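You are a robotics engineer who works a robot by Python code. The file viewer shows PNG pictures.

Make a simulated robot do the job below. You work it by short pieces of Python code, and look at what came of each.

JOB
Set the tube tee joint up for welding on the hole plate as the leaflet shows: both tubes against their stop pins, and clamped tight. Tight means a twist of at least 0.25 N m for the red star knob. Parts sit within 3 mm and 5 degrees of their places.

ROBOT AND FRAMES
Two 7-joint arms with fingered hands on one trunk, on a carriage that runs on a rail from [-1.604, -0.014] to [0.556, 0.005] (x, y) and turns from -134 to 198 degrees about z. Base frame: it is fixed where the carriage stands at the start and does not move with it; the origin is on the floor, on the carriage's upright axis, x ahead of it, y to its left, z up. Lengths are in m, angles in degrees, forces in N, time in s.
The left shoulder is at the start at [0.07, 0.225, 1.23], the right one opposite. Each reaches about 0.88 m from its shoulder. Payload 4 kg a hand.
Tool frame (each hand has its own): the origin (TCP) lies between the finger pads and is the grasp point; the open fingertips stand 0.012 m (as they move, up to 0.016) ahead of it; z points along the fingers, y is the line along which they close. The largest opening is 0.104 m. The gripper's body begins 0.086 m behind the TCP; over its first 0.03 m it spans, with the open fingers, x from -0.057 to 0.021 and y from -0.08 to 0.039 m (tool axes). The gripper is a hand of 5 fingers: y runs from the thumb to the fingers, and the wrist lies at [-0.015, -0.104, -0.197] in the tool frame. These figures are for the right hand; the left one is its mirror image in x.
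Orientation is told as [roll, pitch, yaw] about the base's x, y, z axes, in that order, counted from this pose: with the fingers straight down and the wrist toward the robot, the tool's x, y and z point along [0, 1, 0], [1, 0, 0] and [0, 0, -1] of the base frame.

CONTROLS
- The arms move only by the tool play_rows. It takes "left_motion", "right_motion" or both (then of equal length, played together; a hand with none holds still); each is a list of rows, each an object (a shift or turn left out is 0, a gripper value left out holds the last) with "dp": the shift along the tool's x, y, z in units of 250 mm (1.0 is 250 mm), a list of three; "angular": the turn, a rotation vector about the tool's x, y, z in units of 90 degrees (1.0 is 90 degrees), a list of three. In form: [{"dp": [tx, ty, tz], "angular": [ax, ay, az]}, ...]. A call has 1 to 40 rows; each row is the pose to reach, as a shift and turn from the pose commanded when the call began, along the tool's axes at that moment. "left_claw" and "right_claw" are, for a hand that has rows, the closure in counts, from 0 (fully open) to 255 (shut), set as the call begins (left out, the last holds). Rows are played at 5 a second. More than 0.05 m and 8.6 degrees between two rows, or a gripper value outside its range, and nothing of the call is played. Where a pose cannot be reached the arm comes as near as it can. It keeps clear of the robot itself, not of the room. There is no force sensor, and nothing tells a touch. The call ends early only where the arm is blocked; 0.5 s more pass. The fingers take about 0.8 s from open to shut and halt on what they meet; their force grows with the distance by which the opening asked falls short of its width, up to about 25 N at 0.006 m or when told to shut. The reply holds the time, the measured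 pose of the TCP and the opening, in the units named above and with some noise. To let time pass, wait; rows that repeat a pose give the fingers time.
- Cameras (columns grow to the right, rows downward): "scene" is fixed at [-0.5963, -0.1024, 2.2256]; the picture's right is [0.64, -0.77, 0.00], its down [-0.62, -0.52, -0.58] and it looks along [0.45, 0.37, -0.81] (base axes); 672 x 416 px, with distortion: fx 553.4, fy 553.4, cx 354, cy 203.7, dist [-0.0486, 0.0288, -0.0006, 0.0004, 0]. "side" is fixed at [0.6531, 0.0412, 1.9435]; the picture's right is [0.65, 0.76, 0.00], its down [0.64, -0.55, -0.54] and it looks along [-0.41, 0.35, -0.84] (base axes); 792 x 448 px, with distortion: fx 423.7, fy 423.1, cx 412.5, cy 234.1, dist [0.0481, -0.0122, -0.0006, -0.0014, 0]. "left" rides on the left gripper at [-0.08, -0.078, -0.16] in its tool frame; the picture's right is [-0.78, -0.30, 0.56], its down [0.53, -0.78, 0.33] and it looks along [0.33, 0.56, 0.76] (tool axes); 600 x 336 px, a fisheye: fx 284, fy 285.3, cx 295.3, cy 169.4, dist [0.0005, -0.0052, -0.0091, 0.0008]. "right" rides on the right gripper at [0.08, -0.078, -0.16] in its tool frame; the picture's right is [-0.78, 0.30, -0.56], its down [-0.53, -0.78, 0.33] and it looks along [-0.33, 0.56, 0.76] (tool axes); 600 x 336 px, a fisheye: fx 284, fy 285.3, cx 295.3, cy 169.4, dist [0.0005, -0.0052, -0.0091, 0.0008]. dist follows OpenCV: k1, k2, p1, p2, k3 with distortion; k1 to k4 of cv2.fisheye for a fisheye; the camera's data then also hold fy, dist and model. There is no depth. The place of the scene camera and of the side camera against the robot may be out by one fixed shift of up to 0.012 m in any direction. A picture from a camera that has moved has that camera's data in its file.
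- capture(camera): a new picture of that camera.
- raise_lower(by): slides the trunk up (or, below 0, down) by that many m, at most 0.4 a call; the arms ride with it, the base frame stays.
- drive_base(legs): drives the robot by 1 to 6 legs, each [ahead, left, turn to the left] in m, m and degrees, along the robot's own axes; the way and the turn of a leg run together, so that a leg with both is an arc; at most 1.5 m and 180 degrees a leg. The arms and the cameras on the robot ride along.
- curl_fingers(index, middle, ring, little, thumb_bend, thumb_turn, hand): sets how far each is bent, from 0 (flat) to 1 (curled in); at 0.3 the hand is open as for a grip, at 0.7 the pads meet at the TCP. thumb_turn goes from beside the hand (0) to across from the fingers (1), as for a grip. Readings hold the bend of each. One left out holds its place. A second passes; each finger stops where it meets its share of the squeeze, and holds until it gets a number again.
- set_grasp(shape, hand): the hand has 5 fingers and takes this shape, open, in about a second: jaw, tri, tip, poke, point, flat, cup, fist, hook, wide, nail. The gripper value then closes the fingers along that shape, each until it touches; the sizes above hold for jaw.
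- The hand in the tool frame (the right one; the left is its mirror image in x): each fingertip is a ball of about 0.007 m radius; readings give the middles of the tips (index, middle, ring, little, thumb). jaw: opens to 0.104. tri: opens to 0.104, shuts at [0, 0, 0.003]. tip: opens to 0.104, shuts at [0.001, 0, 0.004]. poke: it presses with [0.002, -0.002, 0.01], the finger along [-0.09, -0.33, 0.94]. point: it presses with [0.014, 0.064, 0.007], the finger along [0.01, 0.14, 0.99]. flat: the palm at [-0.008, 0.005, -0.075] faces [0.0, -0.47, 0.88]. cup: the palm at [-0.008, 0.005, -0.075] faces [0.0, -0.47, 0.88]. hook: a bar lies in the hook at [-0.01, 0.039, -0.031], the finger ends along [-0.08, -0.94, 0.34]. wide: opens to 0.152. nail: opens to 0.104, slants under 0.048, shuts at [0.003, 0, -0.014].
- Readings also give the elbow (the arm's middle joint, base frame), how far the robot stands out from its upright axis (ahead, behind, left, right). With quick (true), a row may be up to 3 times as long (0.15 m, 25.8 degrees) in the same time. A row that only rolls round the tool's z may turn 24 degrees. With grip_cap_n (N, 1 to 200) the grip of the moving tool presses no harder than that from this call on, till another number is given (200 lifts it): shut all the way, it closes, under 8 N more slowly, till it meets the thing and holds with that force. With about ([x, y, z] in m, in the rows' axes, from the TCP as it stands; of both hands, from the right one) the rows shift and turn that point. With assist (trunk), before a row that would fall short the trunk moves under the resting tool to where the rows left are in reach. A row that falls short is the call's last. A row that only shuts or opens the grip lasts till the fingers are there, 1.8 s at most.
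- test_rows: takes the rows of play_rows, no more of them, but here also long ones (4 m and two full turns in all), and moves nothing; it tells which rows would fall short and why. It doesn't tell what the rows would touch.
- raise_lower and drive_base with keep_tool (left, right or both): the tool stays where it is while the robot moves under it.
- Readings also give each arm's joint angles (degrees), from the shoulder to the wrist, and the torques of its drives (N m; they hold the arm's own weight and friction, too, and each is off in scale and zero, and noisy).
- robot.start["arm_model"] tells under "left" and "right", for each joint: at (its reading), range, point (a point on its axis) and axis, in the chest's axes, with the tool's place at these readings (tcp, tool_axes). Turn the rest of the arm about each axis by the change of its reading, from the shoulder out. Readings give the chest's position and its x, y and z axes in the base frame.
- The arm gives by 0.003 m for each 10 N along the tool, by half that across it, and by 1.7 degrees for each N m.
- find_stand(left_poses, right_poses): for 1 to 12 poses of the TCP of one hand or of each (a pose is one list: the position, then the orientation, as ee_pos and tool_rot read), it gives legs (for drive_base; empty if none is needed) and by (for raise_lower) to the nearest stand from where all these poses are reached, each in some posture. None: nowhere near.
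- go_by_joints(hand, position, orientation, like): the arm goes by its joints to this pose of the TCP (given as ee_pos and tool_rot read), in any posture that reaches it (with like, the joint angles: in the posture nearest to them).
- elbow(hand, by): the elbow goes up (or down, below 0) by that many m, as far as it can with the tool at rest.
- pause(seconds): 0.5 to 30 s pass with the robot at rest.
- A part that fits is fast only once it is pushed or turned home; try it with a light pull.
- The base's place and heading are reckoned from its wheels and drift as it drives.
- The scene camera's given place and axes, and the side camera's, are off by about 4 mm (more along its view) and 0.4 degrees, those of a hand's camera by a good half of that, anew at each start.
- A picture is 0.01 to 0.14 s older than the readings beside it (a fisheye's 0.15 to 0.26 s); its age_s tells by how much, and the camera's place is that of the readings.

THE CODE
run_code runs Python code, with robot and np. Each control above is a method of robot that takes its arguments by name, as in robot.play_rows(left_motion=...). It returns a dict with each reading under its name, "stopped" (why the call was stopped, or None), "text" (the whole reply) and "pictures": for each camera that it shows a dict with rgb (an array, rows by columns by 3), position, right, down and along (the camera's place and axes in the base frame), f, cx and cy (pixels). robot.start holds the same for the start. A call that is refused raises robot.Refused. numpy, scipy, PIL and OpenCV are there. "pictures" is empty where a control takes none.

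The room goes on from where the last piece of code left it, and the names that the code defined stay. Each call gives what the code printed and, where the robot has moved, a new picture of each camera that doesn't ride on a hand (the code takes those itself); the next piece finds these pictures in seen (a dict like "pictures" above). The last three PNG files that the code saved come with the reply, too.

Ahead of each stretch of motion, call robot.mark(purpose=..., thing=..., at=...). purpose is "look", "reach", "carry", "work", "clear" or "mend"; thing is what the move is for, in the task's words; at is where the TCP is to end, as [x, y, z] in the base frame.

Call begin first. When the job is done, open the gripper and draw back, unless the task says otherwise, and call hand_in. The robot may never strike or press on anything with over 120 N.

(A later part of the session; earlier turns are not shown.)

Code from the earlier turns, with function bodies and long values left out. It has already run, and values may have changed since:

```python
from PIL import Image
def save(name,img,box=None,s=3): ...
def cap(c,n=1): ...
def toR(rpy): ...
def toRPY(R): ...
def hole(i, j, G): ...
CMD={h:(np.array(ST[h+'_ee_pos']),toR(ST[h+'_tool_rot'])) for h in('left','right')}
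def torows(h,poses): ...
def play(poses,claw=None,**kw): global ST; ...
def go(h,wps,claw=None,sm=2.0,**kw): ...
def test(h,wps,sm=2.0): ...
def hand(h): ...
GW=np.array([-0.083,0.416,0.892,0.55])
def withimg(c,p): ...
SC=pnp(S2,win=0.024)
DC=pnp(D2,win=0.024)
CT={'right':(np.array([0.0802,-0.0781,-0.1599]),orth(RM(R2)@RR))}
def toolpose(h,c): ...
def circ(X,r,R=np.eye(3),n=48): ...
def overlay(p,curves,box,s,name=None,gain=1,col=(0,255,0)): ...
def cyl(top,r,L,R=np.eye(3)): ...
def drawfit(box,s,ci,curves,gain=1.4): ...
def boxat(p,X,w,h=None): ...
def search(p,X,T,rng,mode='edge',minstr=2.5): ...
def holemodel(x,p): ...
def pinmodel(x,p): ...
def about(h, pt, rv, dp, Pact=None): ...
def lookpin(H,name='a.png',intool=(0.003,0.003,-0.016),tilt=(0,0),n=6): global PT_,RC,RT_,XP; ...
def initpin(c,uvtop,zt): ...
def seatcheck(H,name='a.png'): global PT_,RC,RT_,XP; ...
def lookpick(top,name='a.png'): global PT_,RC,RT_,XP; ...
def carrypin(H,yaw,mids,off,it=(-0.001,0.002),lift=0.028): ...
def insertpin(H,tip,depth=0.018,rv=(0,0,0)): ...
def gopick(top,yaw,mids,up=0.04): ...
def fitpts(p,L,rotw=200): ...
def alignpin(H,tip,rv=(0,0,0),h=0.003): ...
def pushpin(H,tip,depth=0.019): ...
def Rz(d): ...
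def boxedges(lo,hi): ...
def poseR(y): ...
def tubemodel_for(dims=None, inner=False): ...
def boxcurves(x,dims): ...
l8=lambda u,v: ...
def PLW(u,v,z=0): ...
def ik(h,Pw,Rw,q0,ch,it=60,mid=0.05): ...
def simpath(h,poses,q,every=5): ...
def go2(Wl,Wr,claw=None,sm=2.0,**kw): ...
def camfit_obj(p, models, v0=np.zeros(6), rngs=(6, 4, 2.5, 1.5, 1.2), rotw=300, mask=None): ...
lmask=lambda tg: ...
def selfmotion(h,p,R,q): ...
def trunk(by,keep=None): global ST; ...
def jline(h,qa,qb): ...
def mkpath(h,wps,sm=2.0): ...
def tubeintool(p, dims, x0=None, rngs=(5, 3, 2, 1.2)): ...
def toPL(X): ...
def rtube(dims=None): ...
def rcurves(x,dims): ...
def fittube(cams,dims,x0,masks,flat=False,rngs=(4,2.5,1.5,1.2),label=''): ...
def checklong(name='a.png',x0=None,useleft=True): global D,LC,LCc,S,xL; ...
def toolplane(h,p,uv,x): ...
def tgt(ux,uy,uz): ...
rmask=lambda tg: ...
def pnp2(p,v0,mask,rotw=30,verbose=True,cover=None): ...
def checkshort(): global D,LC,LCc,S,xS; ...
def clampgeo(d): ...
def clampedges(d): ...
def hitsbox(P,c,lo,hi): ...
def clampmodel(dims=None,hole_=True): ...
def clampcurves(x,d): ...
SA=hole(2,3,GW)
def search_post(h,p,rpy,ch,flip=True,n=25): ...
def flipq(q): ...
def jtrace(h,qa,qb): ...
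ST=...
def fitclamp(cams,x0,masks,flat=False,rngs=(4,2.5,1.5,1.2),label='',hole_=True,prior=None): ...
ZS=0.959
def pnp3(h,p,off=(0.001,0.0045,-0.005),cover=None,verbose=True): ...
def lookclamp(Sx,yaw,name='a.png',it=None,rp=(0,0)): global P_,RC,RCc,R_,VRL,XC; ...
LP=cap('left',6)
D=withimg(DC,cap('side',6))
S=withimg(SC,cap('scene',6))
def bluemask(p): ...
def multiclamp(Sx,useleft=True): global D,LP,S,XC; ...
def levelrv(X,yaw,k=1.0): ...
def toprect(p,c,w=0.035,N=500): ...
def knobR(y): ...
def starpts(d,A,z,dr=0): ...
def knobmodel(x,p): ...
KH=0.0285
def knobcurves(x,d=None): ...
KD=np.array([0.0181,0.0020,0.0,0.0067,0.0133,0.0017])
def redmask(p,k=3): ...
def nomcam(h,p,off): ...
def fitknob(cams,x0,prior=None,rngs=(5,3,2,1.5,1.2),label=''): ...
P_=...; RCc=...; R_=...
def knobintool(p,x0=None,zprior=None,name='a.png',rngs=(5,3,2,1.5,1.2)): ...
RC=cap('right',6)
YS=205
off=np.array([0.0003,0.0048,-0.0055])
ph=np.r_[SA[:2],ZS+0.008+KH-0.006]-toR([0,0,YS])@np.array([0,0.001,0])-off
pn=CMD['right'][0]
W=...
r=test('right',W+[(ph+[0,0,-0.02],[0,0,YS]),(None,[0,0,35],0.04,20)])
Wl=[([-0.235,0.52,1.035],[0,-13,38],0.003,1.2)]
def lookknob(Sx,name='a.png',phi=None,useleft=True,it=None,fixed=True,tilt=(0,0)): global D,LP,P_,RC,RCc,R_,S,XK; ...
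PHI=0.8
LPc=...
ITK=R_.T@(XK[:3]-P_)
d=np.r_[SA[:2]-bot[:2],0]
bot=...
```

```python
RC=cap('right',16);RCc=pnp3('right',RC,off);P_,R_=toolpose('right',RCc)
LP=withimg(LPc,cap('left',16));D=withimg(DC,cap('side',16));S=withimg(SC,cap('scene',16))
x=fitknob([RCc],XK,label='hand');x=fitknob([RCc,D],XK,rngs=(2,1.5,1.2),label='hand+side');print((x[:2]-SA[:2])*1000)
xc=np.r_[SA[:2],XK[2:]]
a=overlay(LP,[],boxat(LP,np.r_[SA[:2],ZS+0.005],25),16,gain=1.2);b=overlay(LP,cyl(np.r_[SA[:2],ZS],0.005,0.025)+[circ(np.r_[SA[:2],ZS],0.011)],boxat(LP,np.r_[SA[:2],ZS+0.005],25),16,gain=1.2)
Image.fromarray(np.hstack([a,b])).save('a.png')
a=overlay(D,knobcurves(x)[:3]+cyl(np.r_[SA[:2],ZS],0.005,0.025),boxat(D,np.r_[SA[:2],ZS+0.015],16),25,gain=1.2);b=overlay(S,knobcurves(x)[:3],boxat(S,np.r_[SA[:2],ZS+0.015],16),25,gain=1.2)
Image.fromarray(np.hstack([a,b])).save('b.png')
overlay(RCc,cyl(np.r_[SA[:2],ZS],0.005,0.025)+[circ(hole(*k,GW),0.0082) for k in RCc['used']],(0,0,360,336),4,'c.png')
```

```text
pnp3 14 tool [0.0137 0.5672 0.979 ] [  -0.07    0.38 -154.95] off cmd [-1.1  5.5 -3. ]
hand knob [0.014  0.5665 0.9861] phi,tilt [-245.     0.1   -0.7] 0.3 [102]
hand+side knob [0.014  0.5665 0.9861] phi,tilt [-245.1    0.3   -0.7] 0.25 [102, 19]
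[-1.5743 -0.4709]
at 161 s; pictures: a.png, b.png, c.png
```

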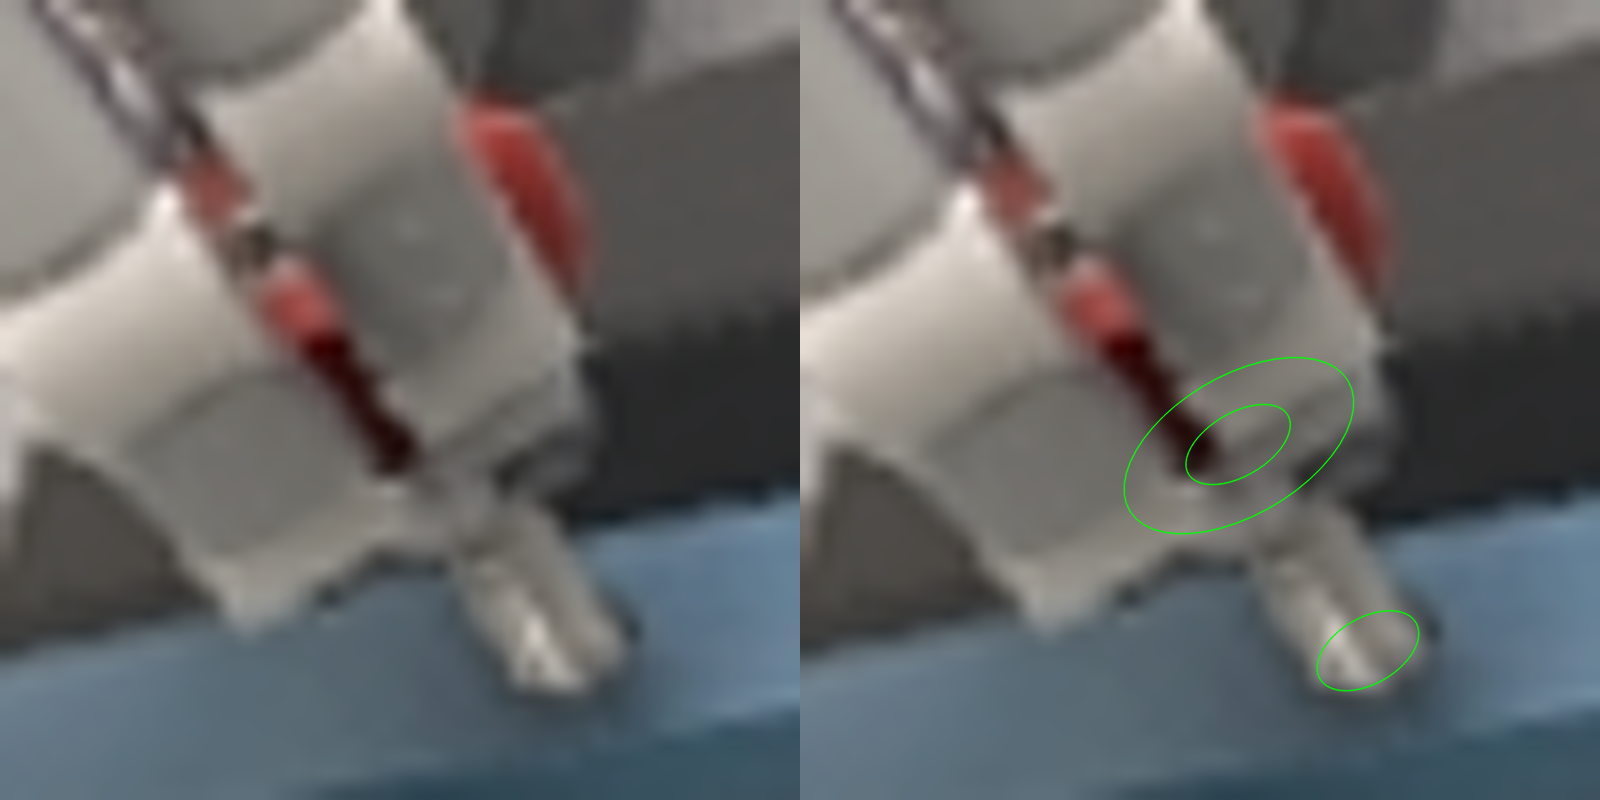

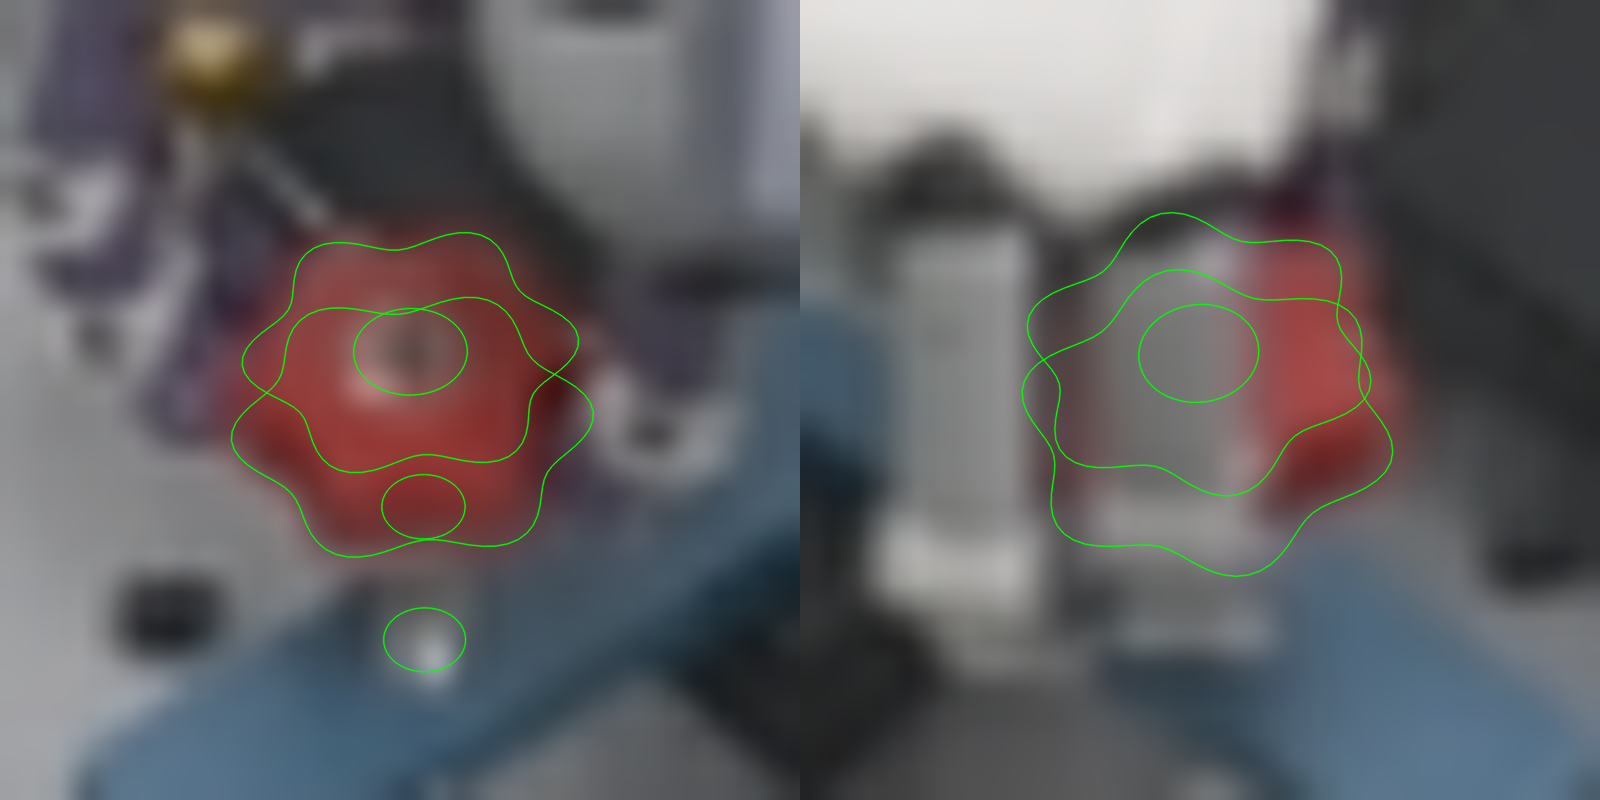

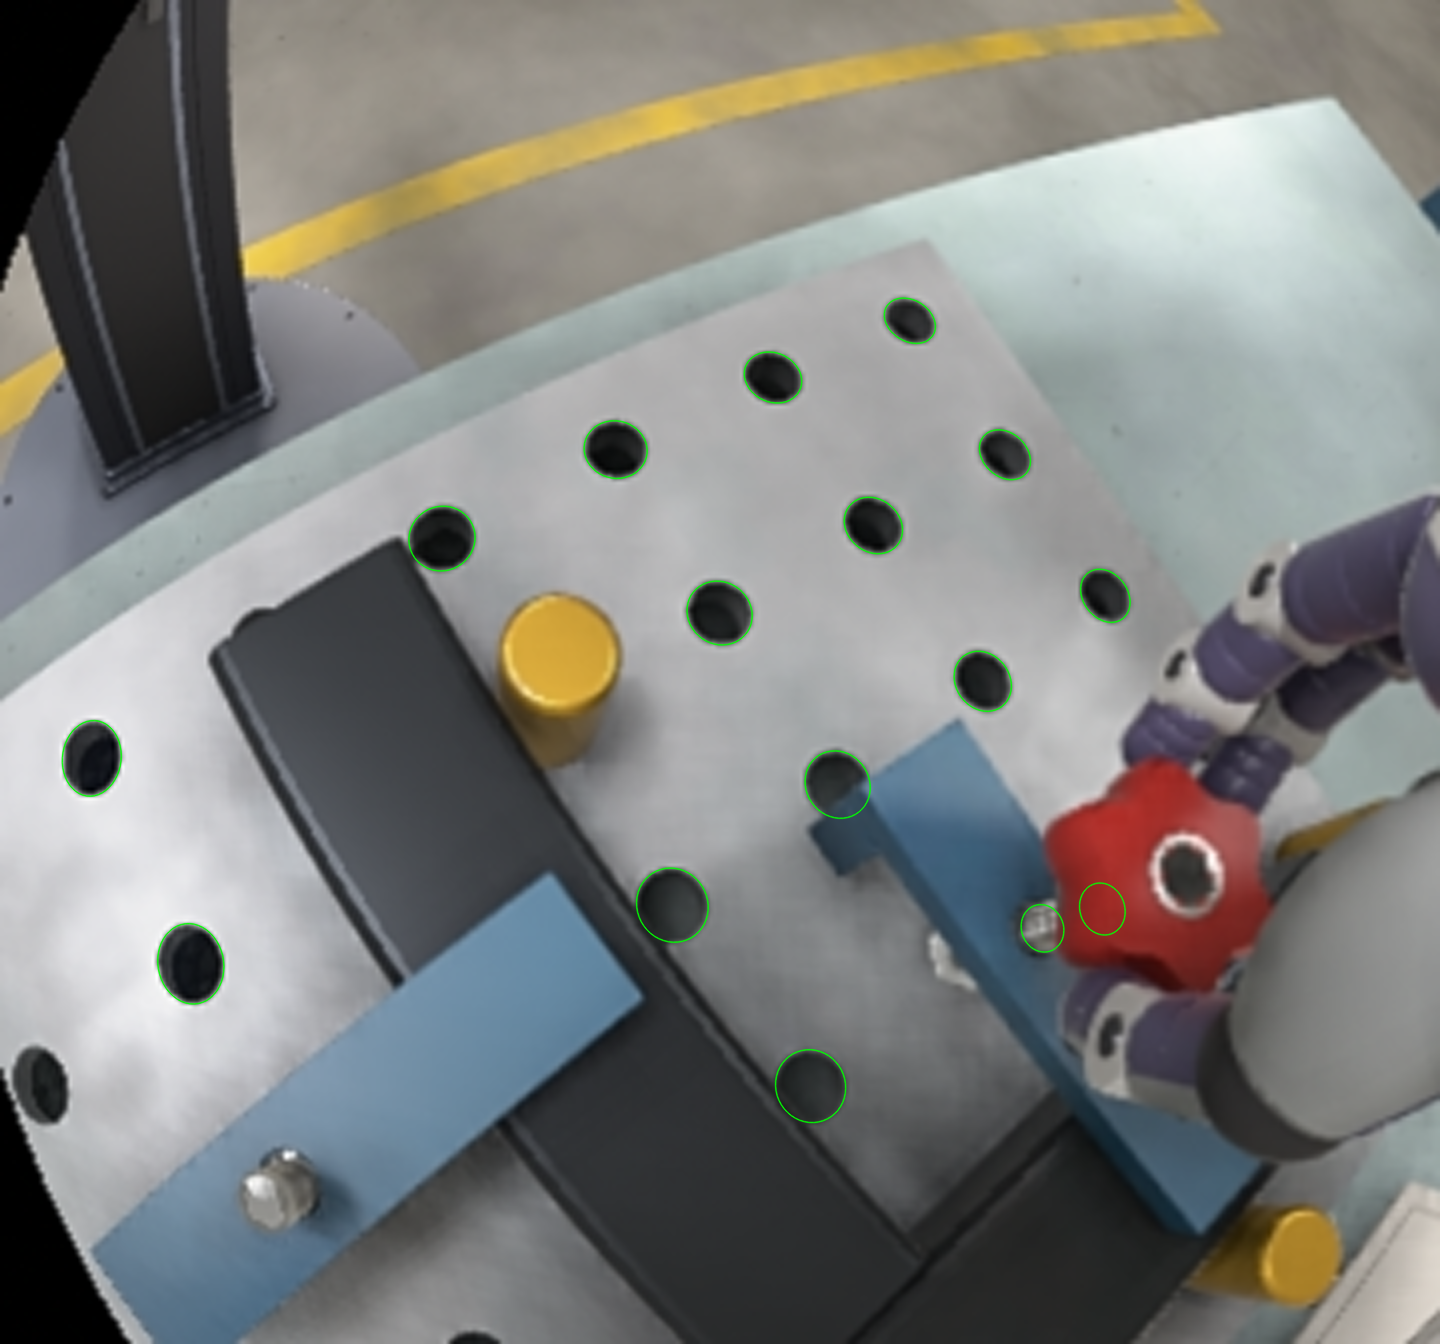

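```python
import inspect
print(CMD['right'][0], toRPY(CMD['right'][1]))
print({k:v for k,v in ST.items() if k not in ('pictures','text')})
```

```text
[0.0147 0.5617 0.982 ] [   0.    0. -155.]
{'stopped': None, 't': 161.1, 'left_ee_pos': [-0.235, 0.52, 1.0357], 'left_tool_rot': [0.2, -12.9, 38.2], 'left_width': 0.0595, 'left_shape': 'tri', 'left_bend': [0.47, 0.47, 0.95, 0.96, 0.47, 1.0], 'left_fingertips': [[-0.0095, 0.0373, 0.0047], [0.0087, 0.0371, 0.0037], [0.0248, -0.0069, -0.0554], [0.0357, -0.009, -0.0615], [0.0004, -0.0383, 0.0029]], 'left_joint angles': [18.7, 71.4, -21.4, 102.0, 104.3, -51.8, -43.8], 'left_joint torques': [9.57, 11.85, 6.16, 2.74, 0.47, 0.52, 0.03], 'left_elbow': [-0.4459, 0.1311, 1.1978], 'right_ee_pos': [0.0145, 0.563, 0.9845], 'right_tool_rot': [-0.1, 0.2, -154.9], 'right_width': 0.0344, 'right_shape': 'tri', 'right_bend': [0.57, 0.57, 1.0, 1.0, 0.55, 1.0], 'right_fingertips': [[0.0093, 0.024, 0.0037], [-0.0085, 0.0252, 0.0038], [-0.0249, -0.0049, -0.0662], [-0.0371, -0.0057, -0.0706], [0.001, -0.0255, 0.0035]], 'right_joint angles': [80.2, 3.6, -95.5, 53.6, 121.9, -66.5, -76.0], 'right_joint torques': [17.09, -1.55, 6.24, 1.32, 0.62, 0.37, -0.14], 'right_elbow': [0.33, 0.4068, 1.2455], "right joints allow a turn about the tool's z of": [40.0, -30.0], 'trunk travel left (down, up)': [-0.794, 0.146], 'robot x, y, heading': [0.0984, 0.002, 89.4], 'stands out': [0.678, 0.228, 1.926, 0.678], 'chest position': [0.1005, 0.0012, 1.3018], 'chest axes': [[0.0112, 0.9999, 0.0001], [-0.9999, 0.0112, 0.0001], [0.0001, -0.0001, 1.0]]}
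at 161 s; pictures: none, as the robot has not moved
```

```python
b=lookknob(SA,'a.png')
print(SA, P_, toRPY(R_))
save(RC,'b.png') if False else Image.fromarray(RC['rgb']).save('b.png')
Image.fromarray(LP['rgb']).resize((1200,672),Image.BICUBIC).save('c.png')
```

```text
pnp3 14 tool [0.0137 0.5672 0.979 ] [  -0.07    0.37 -154.95] off cmd [-1.   5.5 -3. ]
hand knob [0.0141 0.5665 0.9863] phi,tilt [-245.     0.1   -0.8] 0.25 [104]
multi knob [0.0133 0.5667 0.985 ] phi,tilt [-244.9    0.5   -0.3] 0.26 [104, 25, 7, 21]
in tool [ 0.0003  0.0005 -0.0061] hub bottom - stud top mm [-2.1 -0.  -2.5] top over plate 93.0
[0.0156 0.567  0.892 ] [0.0137 0.5672 0.979 ] [  -0.0682    0.3727 -154.9545]
at 161 s; pictures: a.png, b.png, c.png
```

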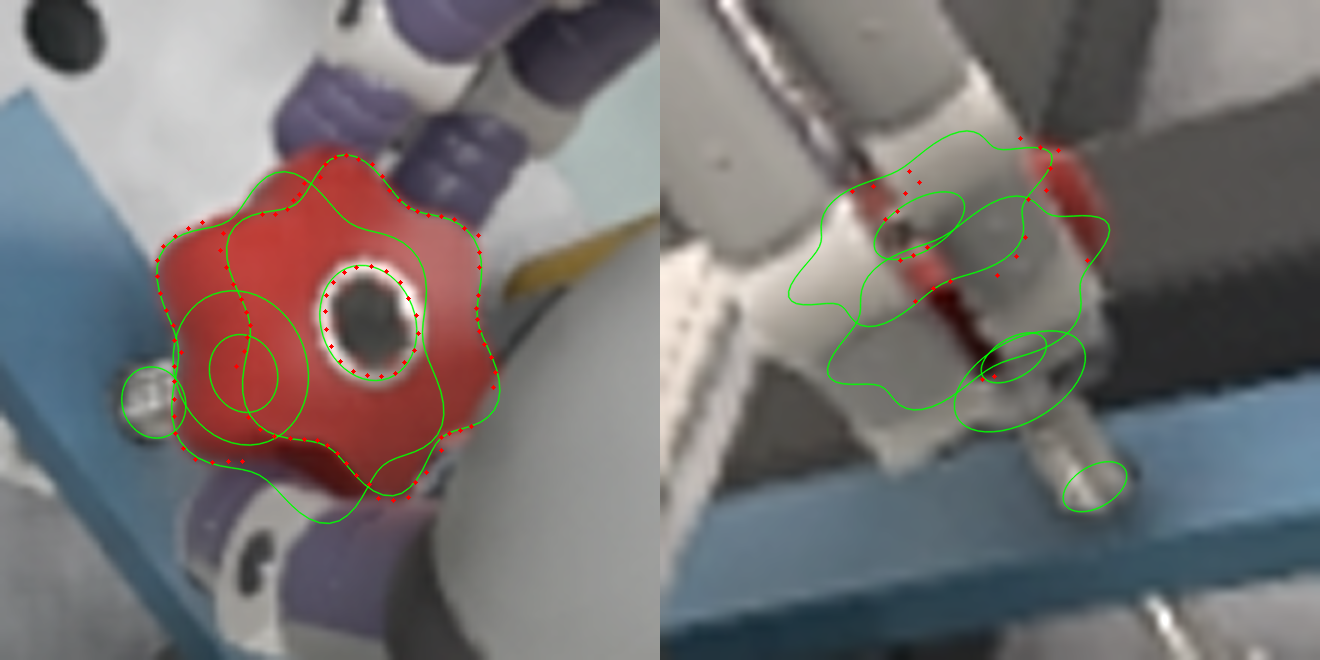

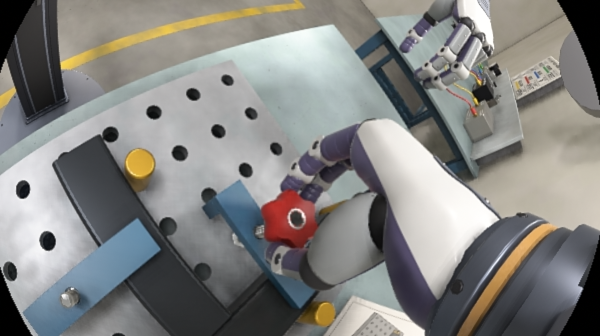

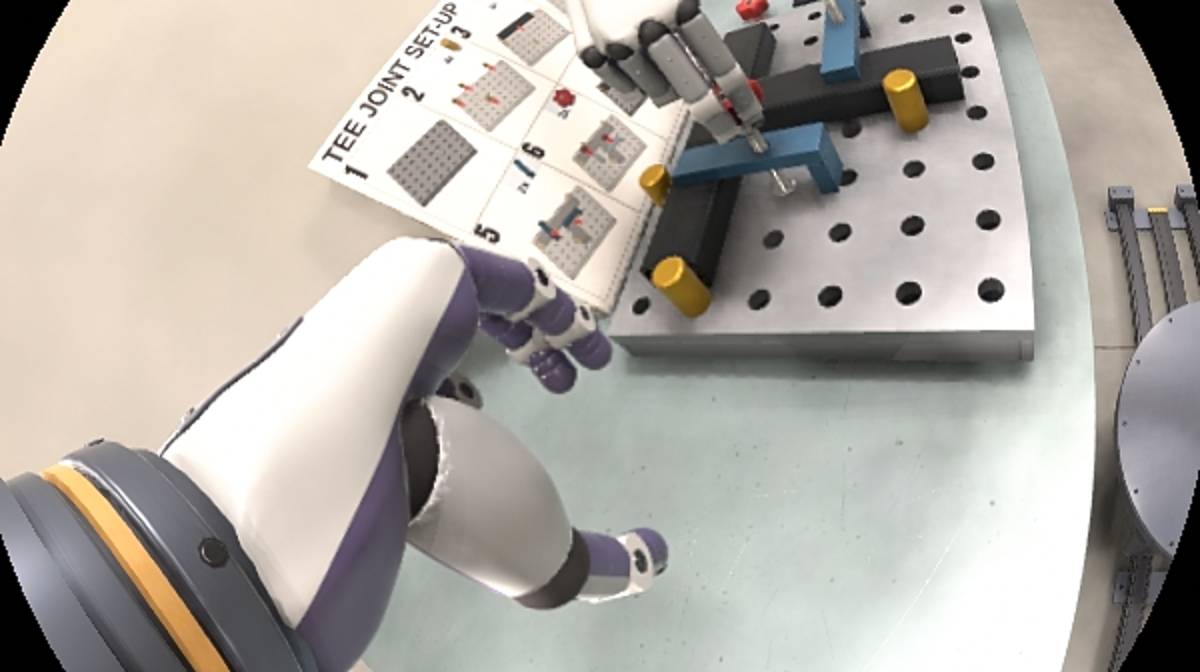

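```python
robot.mark(purpose="carry",thing="red star knob",at=[0.0165,0.562,0.982])
p0=CMD['right'][0].copy()
r=play({'right':[(p0+[0.0005,0,0.002],CMD['right'][1]),(p0+[0.0018,0.0003,0.002],CMD['right'][1]),(p0+[0.0018,0.0003,0.0],CMD['right'][1])]})
b=lookknob(SA,'a.png')
```

```text
right t 161.9 stopped None pos [0.0174 0.5632 0.9832] rot [-0.1, 0.1, -154.9] w 0.0344 dP(mm) [0.9 1.2 1.2] dR [ 0.13 -0.05  0.1 ]
   q [80.1, 4.0, -95.3, 53.8, 121.8, -66.6, -76.1] tau [18.02, -0.84, 6.9, 2.06, 0.61, 0.35, -0.05] chestz 1.3018
pnp3 14 tool [0.0167 0.5678 0.9793] [  -0.11    0.42 -154.97] off cmd [ 0.1  5.7 -2.8]
hand knob [0.0174 0.567  0.9869] phi,tilt [-245.1   -0.1   -1. ] 0.28 [104]
multi knob [0.0164 0.5673 0.9854] phi,tilt [-244.9    0.9   -0.4] 0.28 [102, 27, 7, 20]
in tool [ 0.0003  0.0004 -0.0062] hub bottom - stud top mm [ 1.1  0.8 -2.1] top over plate 93.4
at 162 s; pictures: scene, side, a.png
```

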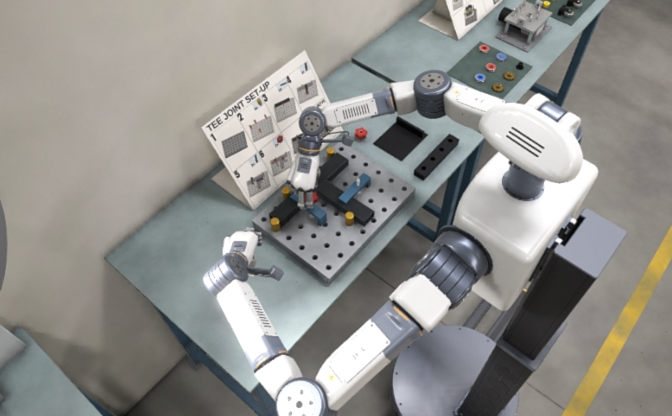

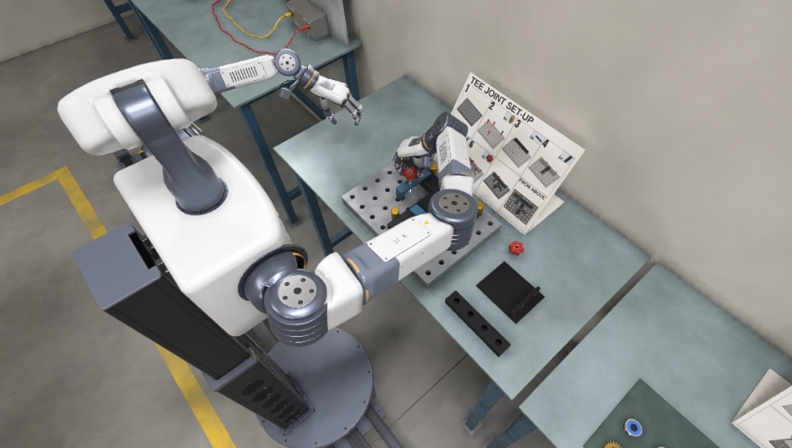

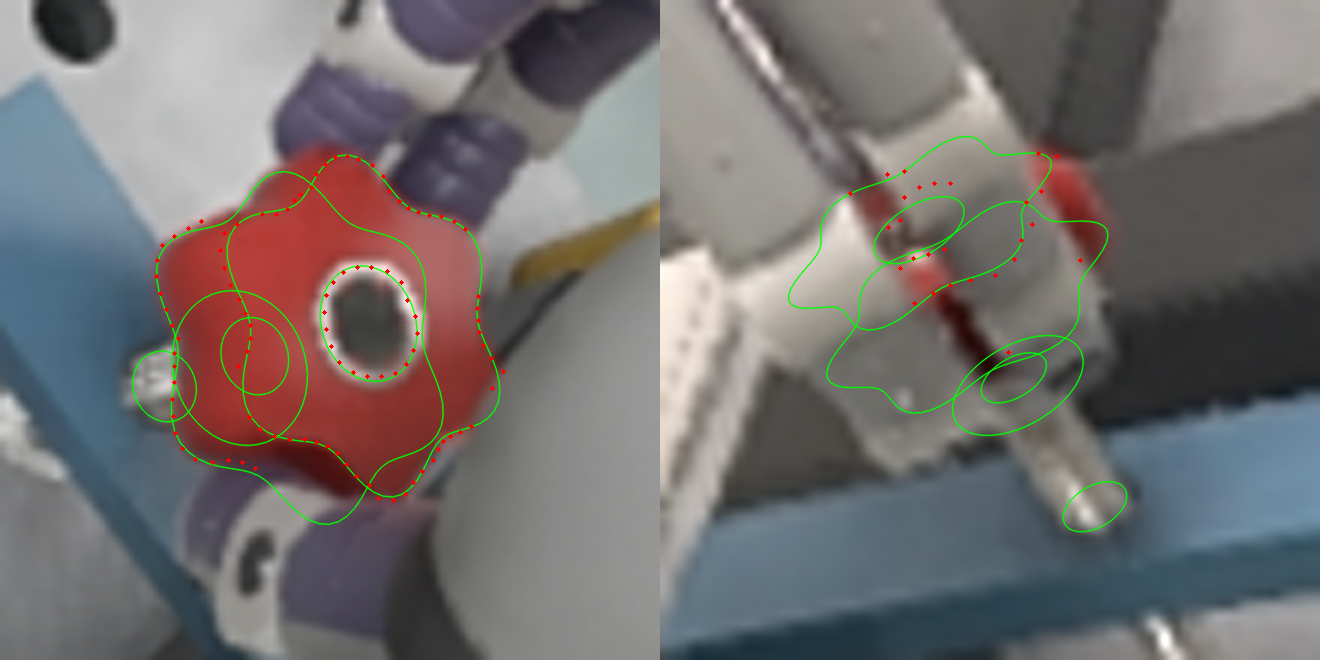

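```python
robot.mark(purpose="work",thing="red star knob",at=[0.0156,0.562,0.979])
p1=CMD['right'][0]+[-0.0009,-0.0002,-0.003]
r=go('right',[(p1,[0,0,205],0.003)],sm=0)
b=lookknob(SA,'a.png')
```

```text
right t 162.8 stopped None pos [0.0156 0.5622 0.9789] rot [-0.1, 0.2, -154.9] w 0.0344 dP(mm) [-0.   0.4 -0.1] dR [ 0.18 -0.14  0.1 ]
   q [79.6, 3.7, -95.4, 53.5, 121.5, -66.3, -76.3] tau [19.51, -1.02, 6.98, 1.17, 0.72, 0.19, -0.09] chestz 1.3018
pnp3 14 tool [0.0156 0.5673 0.9737] [  -0.08    0.37 -154.99] off cmd [-0.1  5.4 -5.3]
hand knob [0.0155 0.5667 0.9801] phi,tilt [-244.7    0.3   -0.3] 0.19 [101]
multi knob [0.0151 0.5668 0.9795] phi,tilt [-244.7    0.5   -0. ] 0.21 [104, 21, 6, 20]
in tool [ 0.0002  0.0006 -0.0058] hub bottom - stud top mm [-0.4  0.1 -8. ] top over plate 87.5
at 163 s; pictures: scene, side, a.png
```

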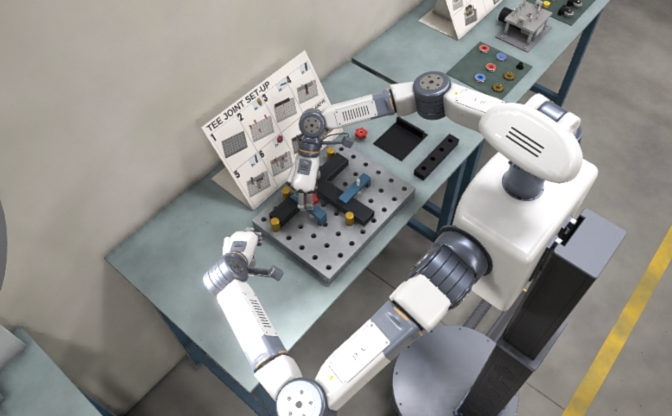

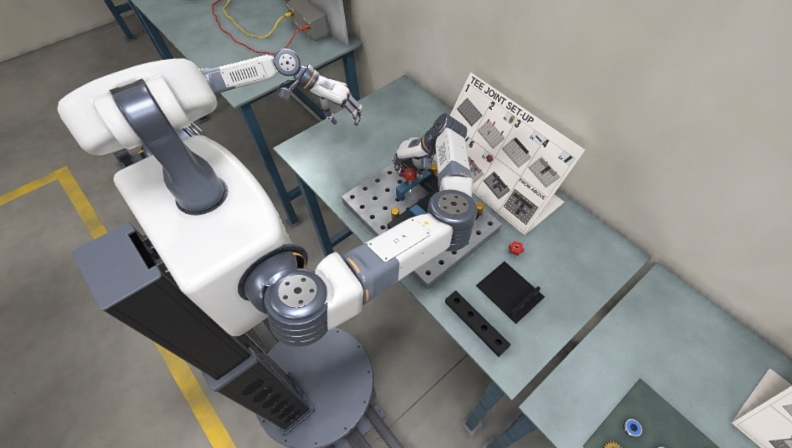

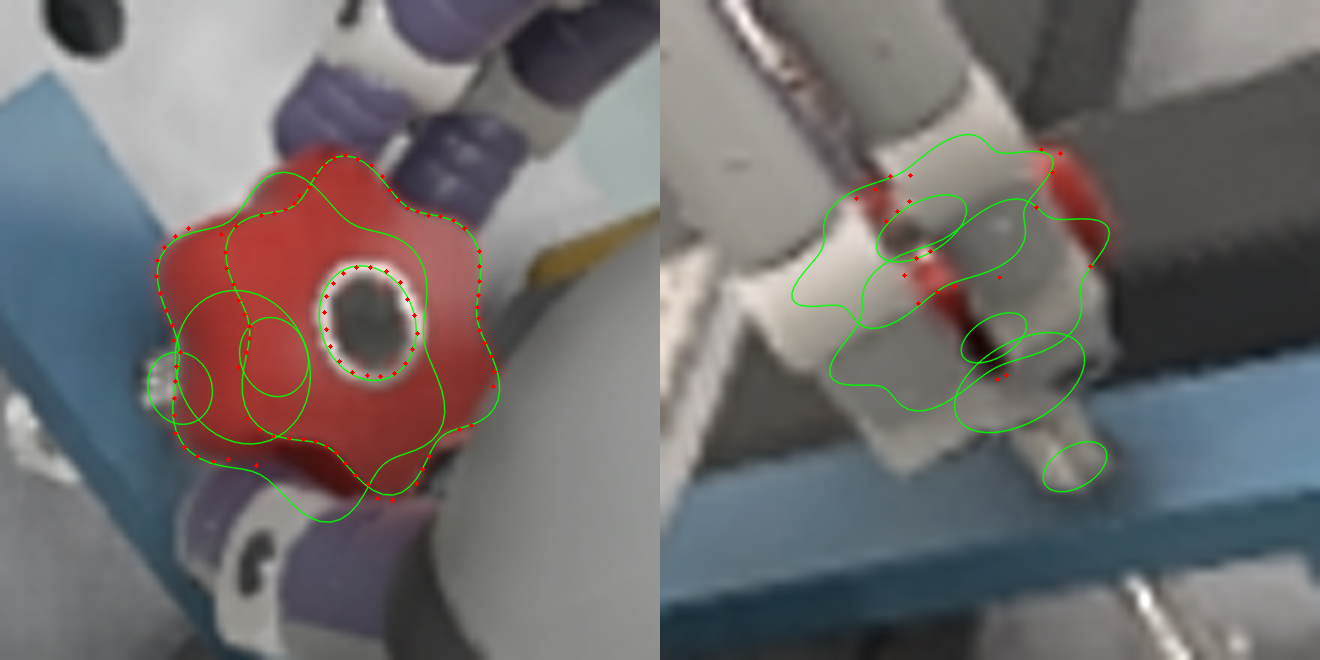

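```python
robot.mark(purpose="carry",thing="red star knob",at=[0.0158,0.5616,0.972])
p1=CMD['right'][0]+[0.0002,0,-0.006]
r=go('right',[(p1,[0,0,205],0.002)],sm=0)
b=lookknob(SA,'a.png')
```

```text
right t 163.9 stopped None pos [0.0163 0.5623 0.9726] rot [-0.1, 0.2, -154.9] w 0.0344 dP(mm) [ 0.5  0.5 -0.4] dR [ 0.18 -0.14  0.1 ]
   q [79.0, 3.5, -95.3, 52.9, 121.3, -66.2, -76.8] tau [18.18, -1.48, 6.72, 1.01, 0.76, 0.41, -0.13] chestz 1.3018
pnp3 14 tool [0.0158 0.5676 0.9693] [  -0.02    0.35 -154.99] off cmd [-0.1  5.7 -3.7]
hand knob [0.0159 0.567  0.9761] phi,tilt [-244.8    0.4   -0.5] 0.21 [101]
multi knob [0.0155 0.5671 0.9754] phi,tilt [-244.8    0.4   -0.1] 0.26 [103, 19, 7, 20]
in tool [ 0.0003  0.0004 -0.006 ] hub bottom - stud top mm [ -0.1   0.3 -12.1] top over plate 83.4
at 164 s; pictures: scene, side, a.png
```

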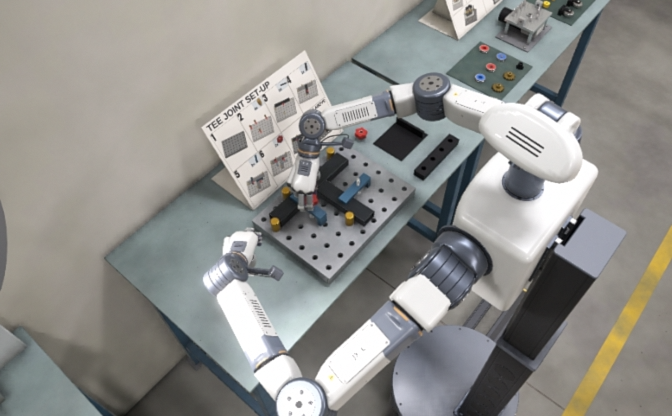

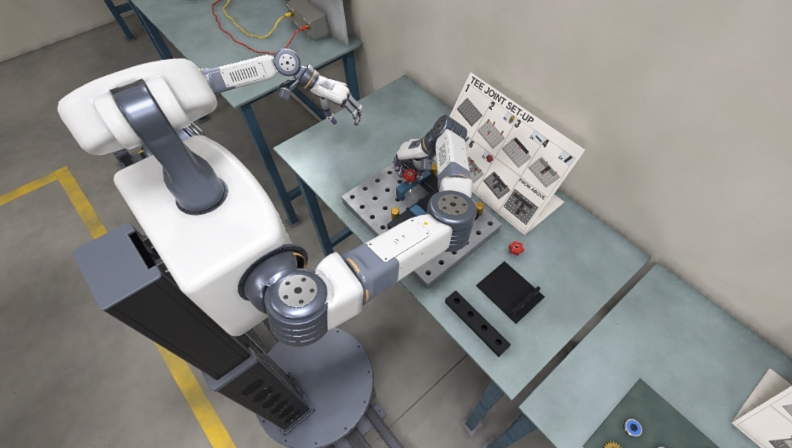

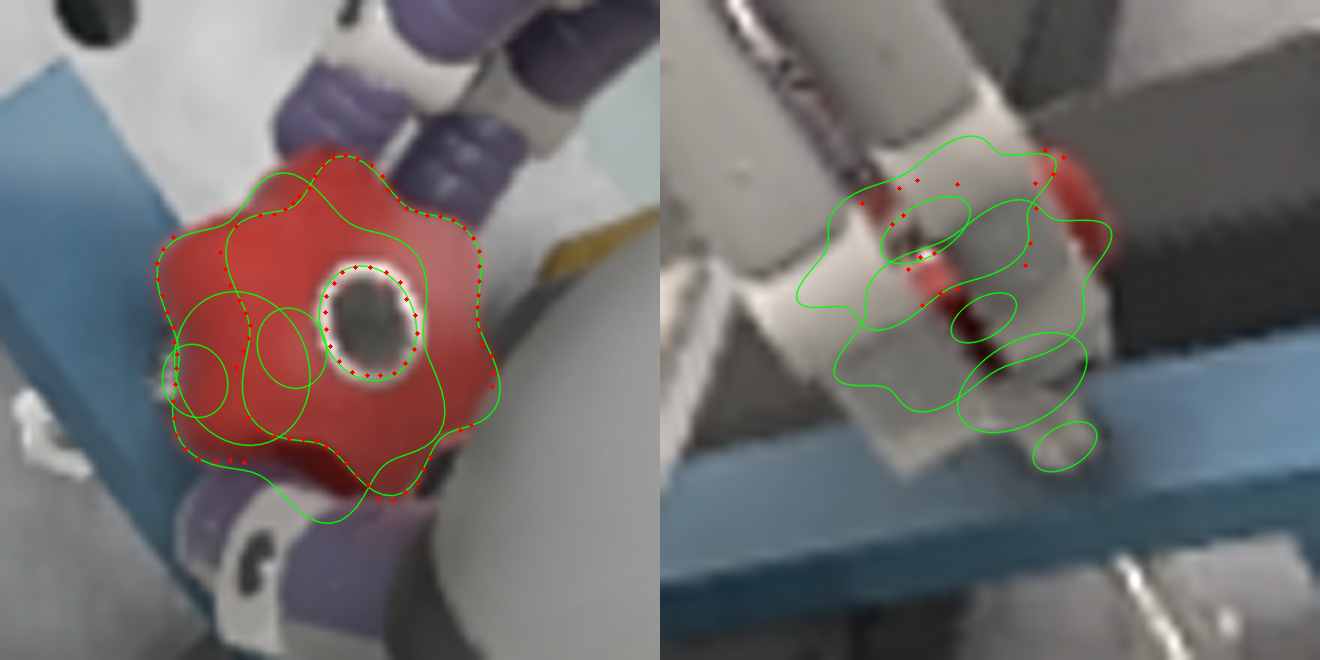

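```python
robot.mark(purpose="carry",thing="red star knob",at=[0.0158,0.5616,0.965])
p1=CMD['right'][0]+[0.0,-0.0002,-0.008]
r=go('right',[(p1,[0,0,205],0.002)],sm=0)
b=lookknob(SA,'a.png')
```

```text
right t 165.1 stopped None pos [0.016  0.5623 0.967 ] rot [-0.1, 0.1, -154.9] w 0.0342 dP(mm) [0.2 0.7 2. ] dR [ 0.13 -0.05  0.1 ]
   q [78.3, 3.3, -95.2, 52.2, 120.9, -66.0, -77.4] tau [16.6, -1.32, 6.44, 2.24, 0.69, 0.37, -0.02] chestz 1.3018
pnp3 14 tool [0.0158 0.5674 0.9619] [  -0.07    0.35 -154.95] off cmd [-0.1  5.8 -3.2]
hand knob [0.0163 0.5666 0.9693] phi,tilt [-244.5    0.1   -0.7] 0.25 [104]
multi knob [0.0156 0.5668 0.9682] phi,tilt [-244.8    0.9    0.2] 0.22 [102, 16, 7, 20]
in tool [ 0.0005  0.0003 -0.0063] hub bottom - stud top mm [ -0.    0.3 -19.3] top over plate 76.2
at 165 s; pictures: scene, side, a.png
```

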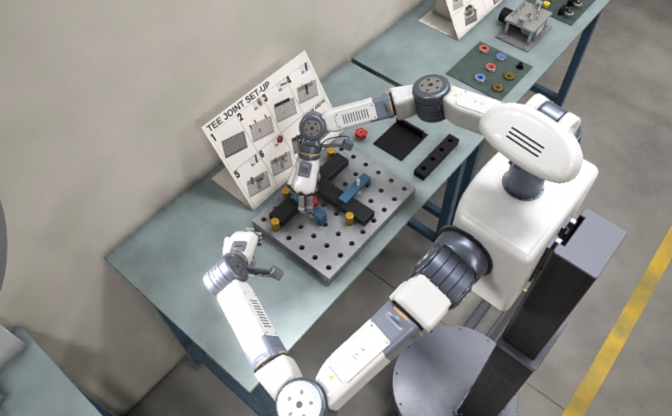

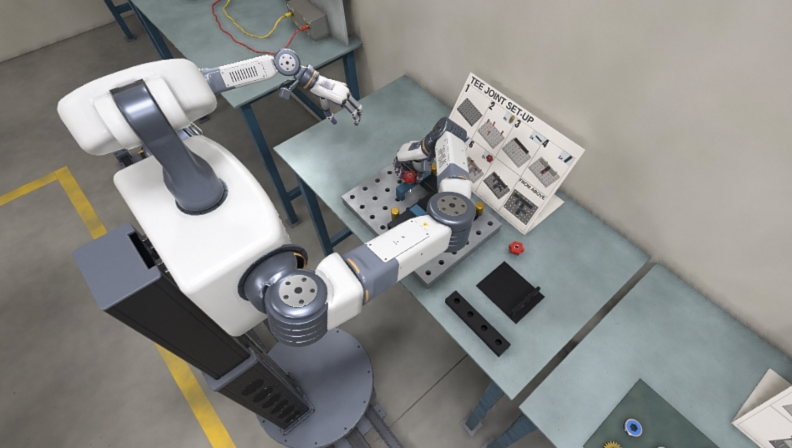

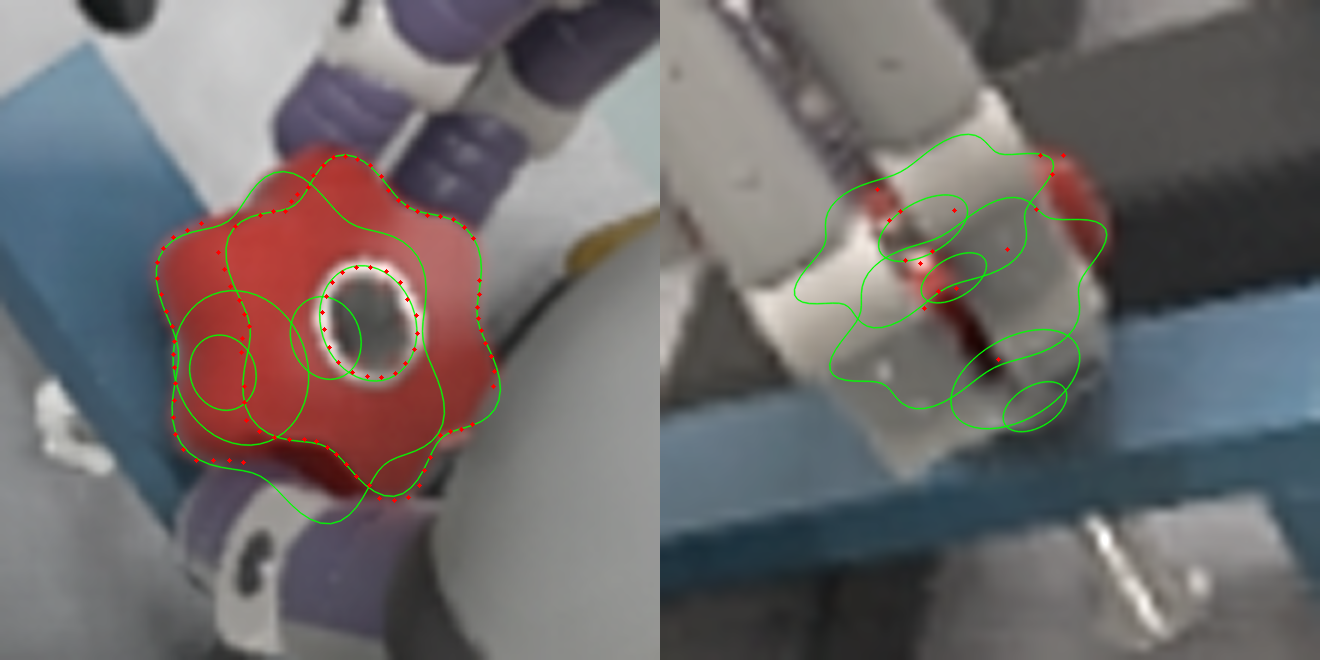

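```python
robot.mark(purpose="work",thing="red star knob",at=[0.0158,0.5616,0.965])
PA=CMD['right'][0].copy()
def roll(h,y0,y1,step=20,claw=None,p=None,**kw):
    n=int(np.ceil(abs(y1-y0)/step));p=CMD[h][0] if p is None else p
    return play({h:[(p,toR([0,0,y0+(y1-y0)*(k+1)/n])) for k in range(n)]},None if claw is None else {h:claw},**kw)
r=roll('right',205,85,15)
hand('right')
b=lookknob(SA,'a.png')
```

```text
right t 167.4 stopped None pos [0.0149 0.5624 0.9665] rot [0.2, -0.5, 85.1] w 0.0341 dP(mm) [-0.9  0.8  1.5] dR [0.52 0.16 0.1 ]
   q [89.2, 0.3, -113.0, 85.7, 51.2, -71.6, 104.2] tau [13.31, -0.89, 5.48, 0.25, 0.27, -0.19, -0.27] chestz 1.3004
tri 0.0341 [0.57, 0.56, 1.0, 1.0, 0.56, 1.0] [[0.0093, 0.024, 0.0037], [-0.0087, 0.0243, 0.0034], [-0.0249, -0.0049, -0.0662], [-0.0371, -0.0057, -0.0706], [0.0003, -0.0246, 0.0035]]
pnp3 9 tool [0.0157 0.5665 0.9608] [ 0.33 -0.1  85.88] off cmd [-0.2  4.9 -4.2]
hand knob [0.0148 0.5664 0.9689] phi,tilt [-1.4 -0.4  1.9] 0.23 [97]
multi knob [0.0151 0.5667 0.9683] phi,tilt [-1.3 -0.1  1.6] 0.28 [99, 79, 3, 0]
in tool [ 0.0006  0.0002 -0.0075] hub bottom - stud top mm [ -1.3  -0.3 -19.2] top over plate 76.3
at 167 s; pictures: scene, side, a.png
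```

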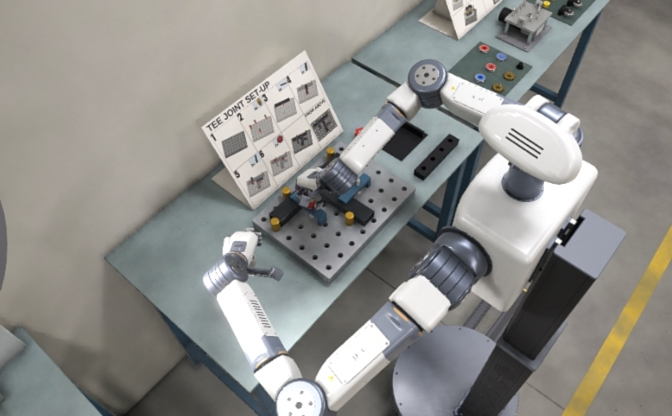

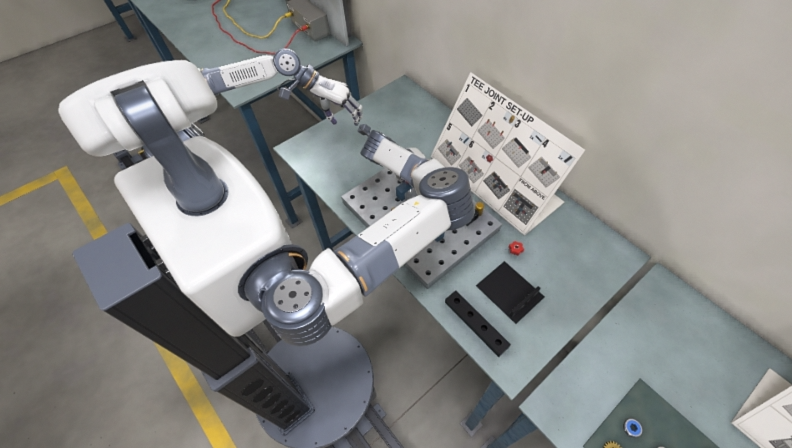

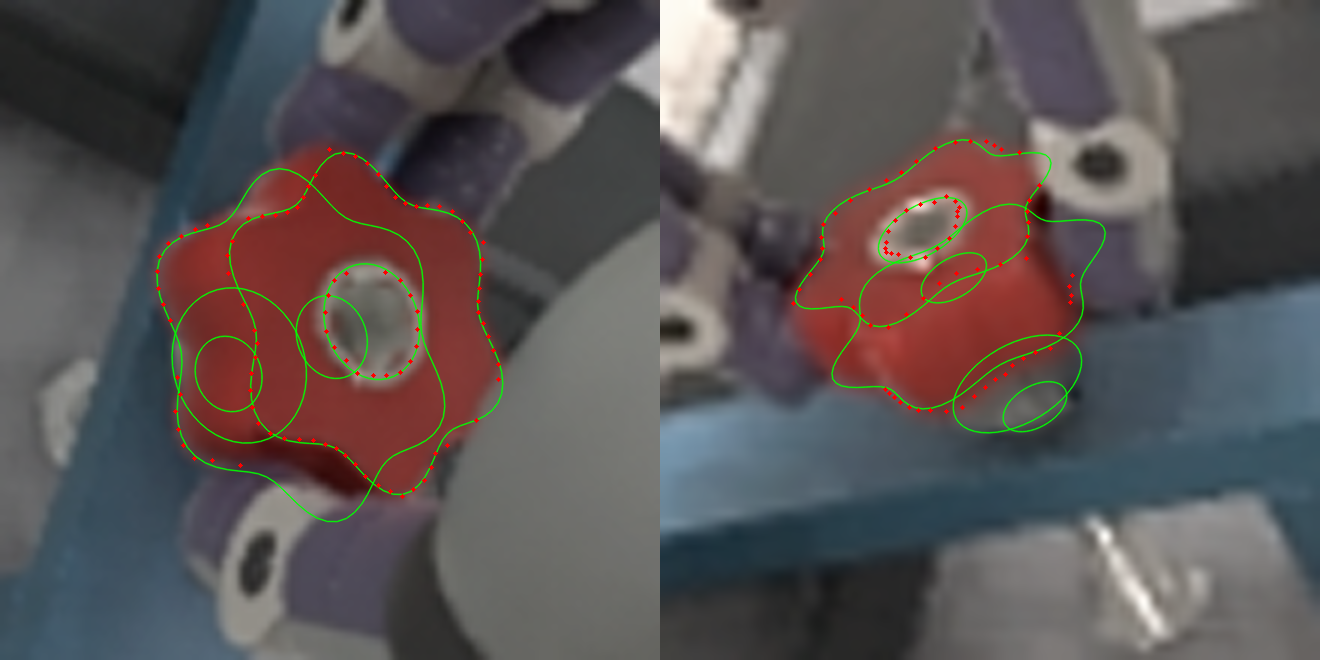

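```python
print(ST["right joints allow a turn about the tool's z of"])
def zoom(p,box,k,gain=1.0):
    im=Image.fromarray(np.clip(p['rgb'].astype(float)*gain,0,255).astype(np.uint8)).crop(box);return np.array(im.resize((im.width*k,im.height*k),Image.BICUBIC))
LP=withimg(LPc,cap('left',10))
bxA=boxat(LP,np.r_[SA[:2],0.945],40);print(bxA)
Image.fromarray(zoom(LP,bxA,12,1.3)).save('a.png')
for y in (25,5,-15):
    ps=[(PA,toR([0,0,yy])) for yy in np.linspace(85,y,6)[1:]]
    print(y,robot.test_rows(right_motion=torows('right',ps))['text'])
print(robot.start['arm_model']['right'])
```

```text
[70.0, -60.0]
(337, 28, 417, 108)
25 every row is in reach
right fingertips at the last pose, as now bent (base frame): [[0.034, 0.58, 0.961], [0.043, 0.564, 0.961], [0.022, 0.537, 1.031], [0.026, 0.526, 1.035], [-0.007, 0.552, 0.962]]
5 right hand would fall short: row 5 (row 5: the arm would meet the robot's body; short by 0.0 m and 6.0 degrees; the last pose is in reach with the trunk moved by -0.05 m; with assist the robot looks for a place from which the rows are in reach)
right fingertips at the last pose, as now bent (base frame): [[0.039, 0.573, 0.961], [0.042, 0.555, 0.961], [0.013, 0.536, 1.031], [0.013, 0.524, 1.035], [-0.009, 0.56, 0.962]]
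-15 right hand would fall short: row 4, 5 (row 4: the arm would meet the robot's body; short by 0.0 m and 6.0 degrees; no clear posture reaches the last pose from here; it does with the tool turned by [13.0, 7.0, 0.0] degrees about the base axes; with assist the robot looks for a place from which the rows are in reach)
right fingertips at the last pose, as now bent (base frame): [[0.042, 0.564, 0.961], [0.038, 0.547, 0.961], [0.005, 0.539, 1.031], [0.001, 0.527, 1.035], [-0.008, 0.569, 0.962]]
{'at': [108.02, 10.95, -83.76, 77.17, -108.68, 88.25, -114.51], 'range': [[-66.0, 170.0], [-23.0, 147.0], [-147.0, 147.0], [2.0, 144.0], [-164.0, 164.0], [-115.0, 115.0], [-172.0, 172.0]], 'point': [[0.07, -0.155, 0.0], [0.07, -0.225, 0.0], [0.1652, -0.2444, 0.031], [0.3903, -0.2701, 0.1065], [0.4437, -0.185, 0.1348], [0.5198, 0.0129, 0.1838], [0.5529, 0.0129, 0.1399]], 'axis': [[0.0, -1.0, 0.0], [0.3094, 0.0, -0.9509], [0.9336, -0.19, 0.3038], [-0.3272, -0.1067, 0.9389], [0.3497, 0.9094, 0.2252], [-0.7268, 0.415, -0.5472], [0.6015, 0.0002, -0.7989]], 'slides': [False, False, False, False, False, False, False], 'tcp': [0.6241, 0.0279, -0.0135], 'tool_axes': [[0.0, 1.0, 0.0002], [1.0, 0.0, -0.0004], [-0.0004, 0.0002, -1.0]]}
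at 167 s; pictures: scene, side, a.png
```

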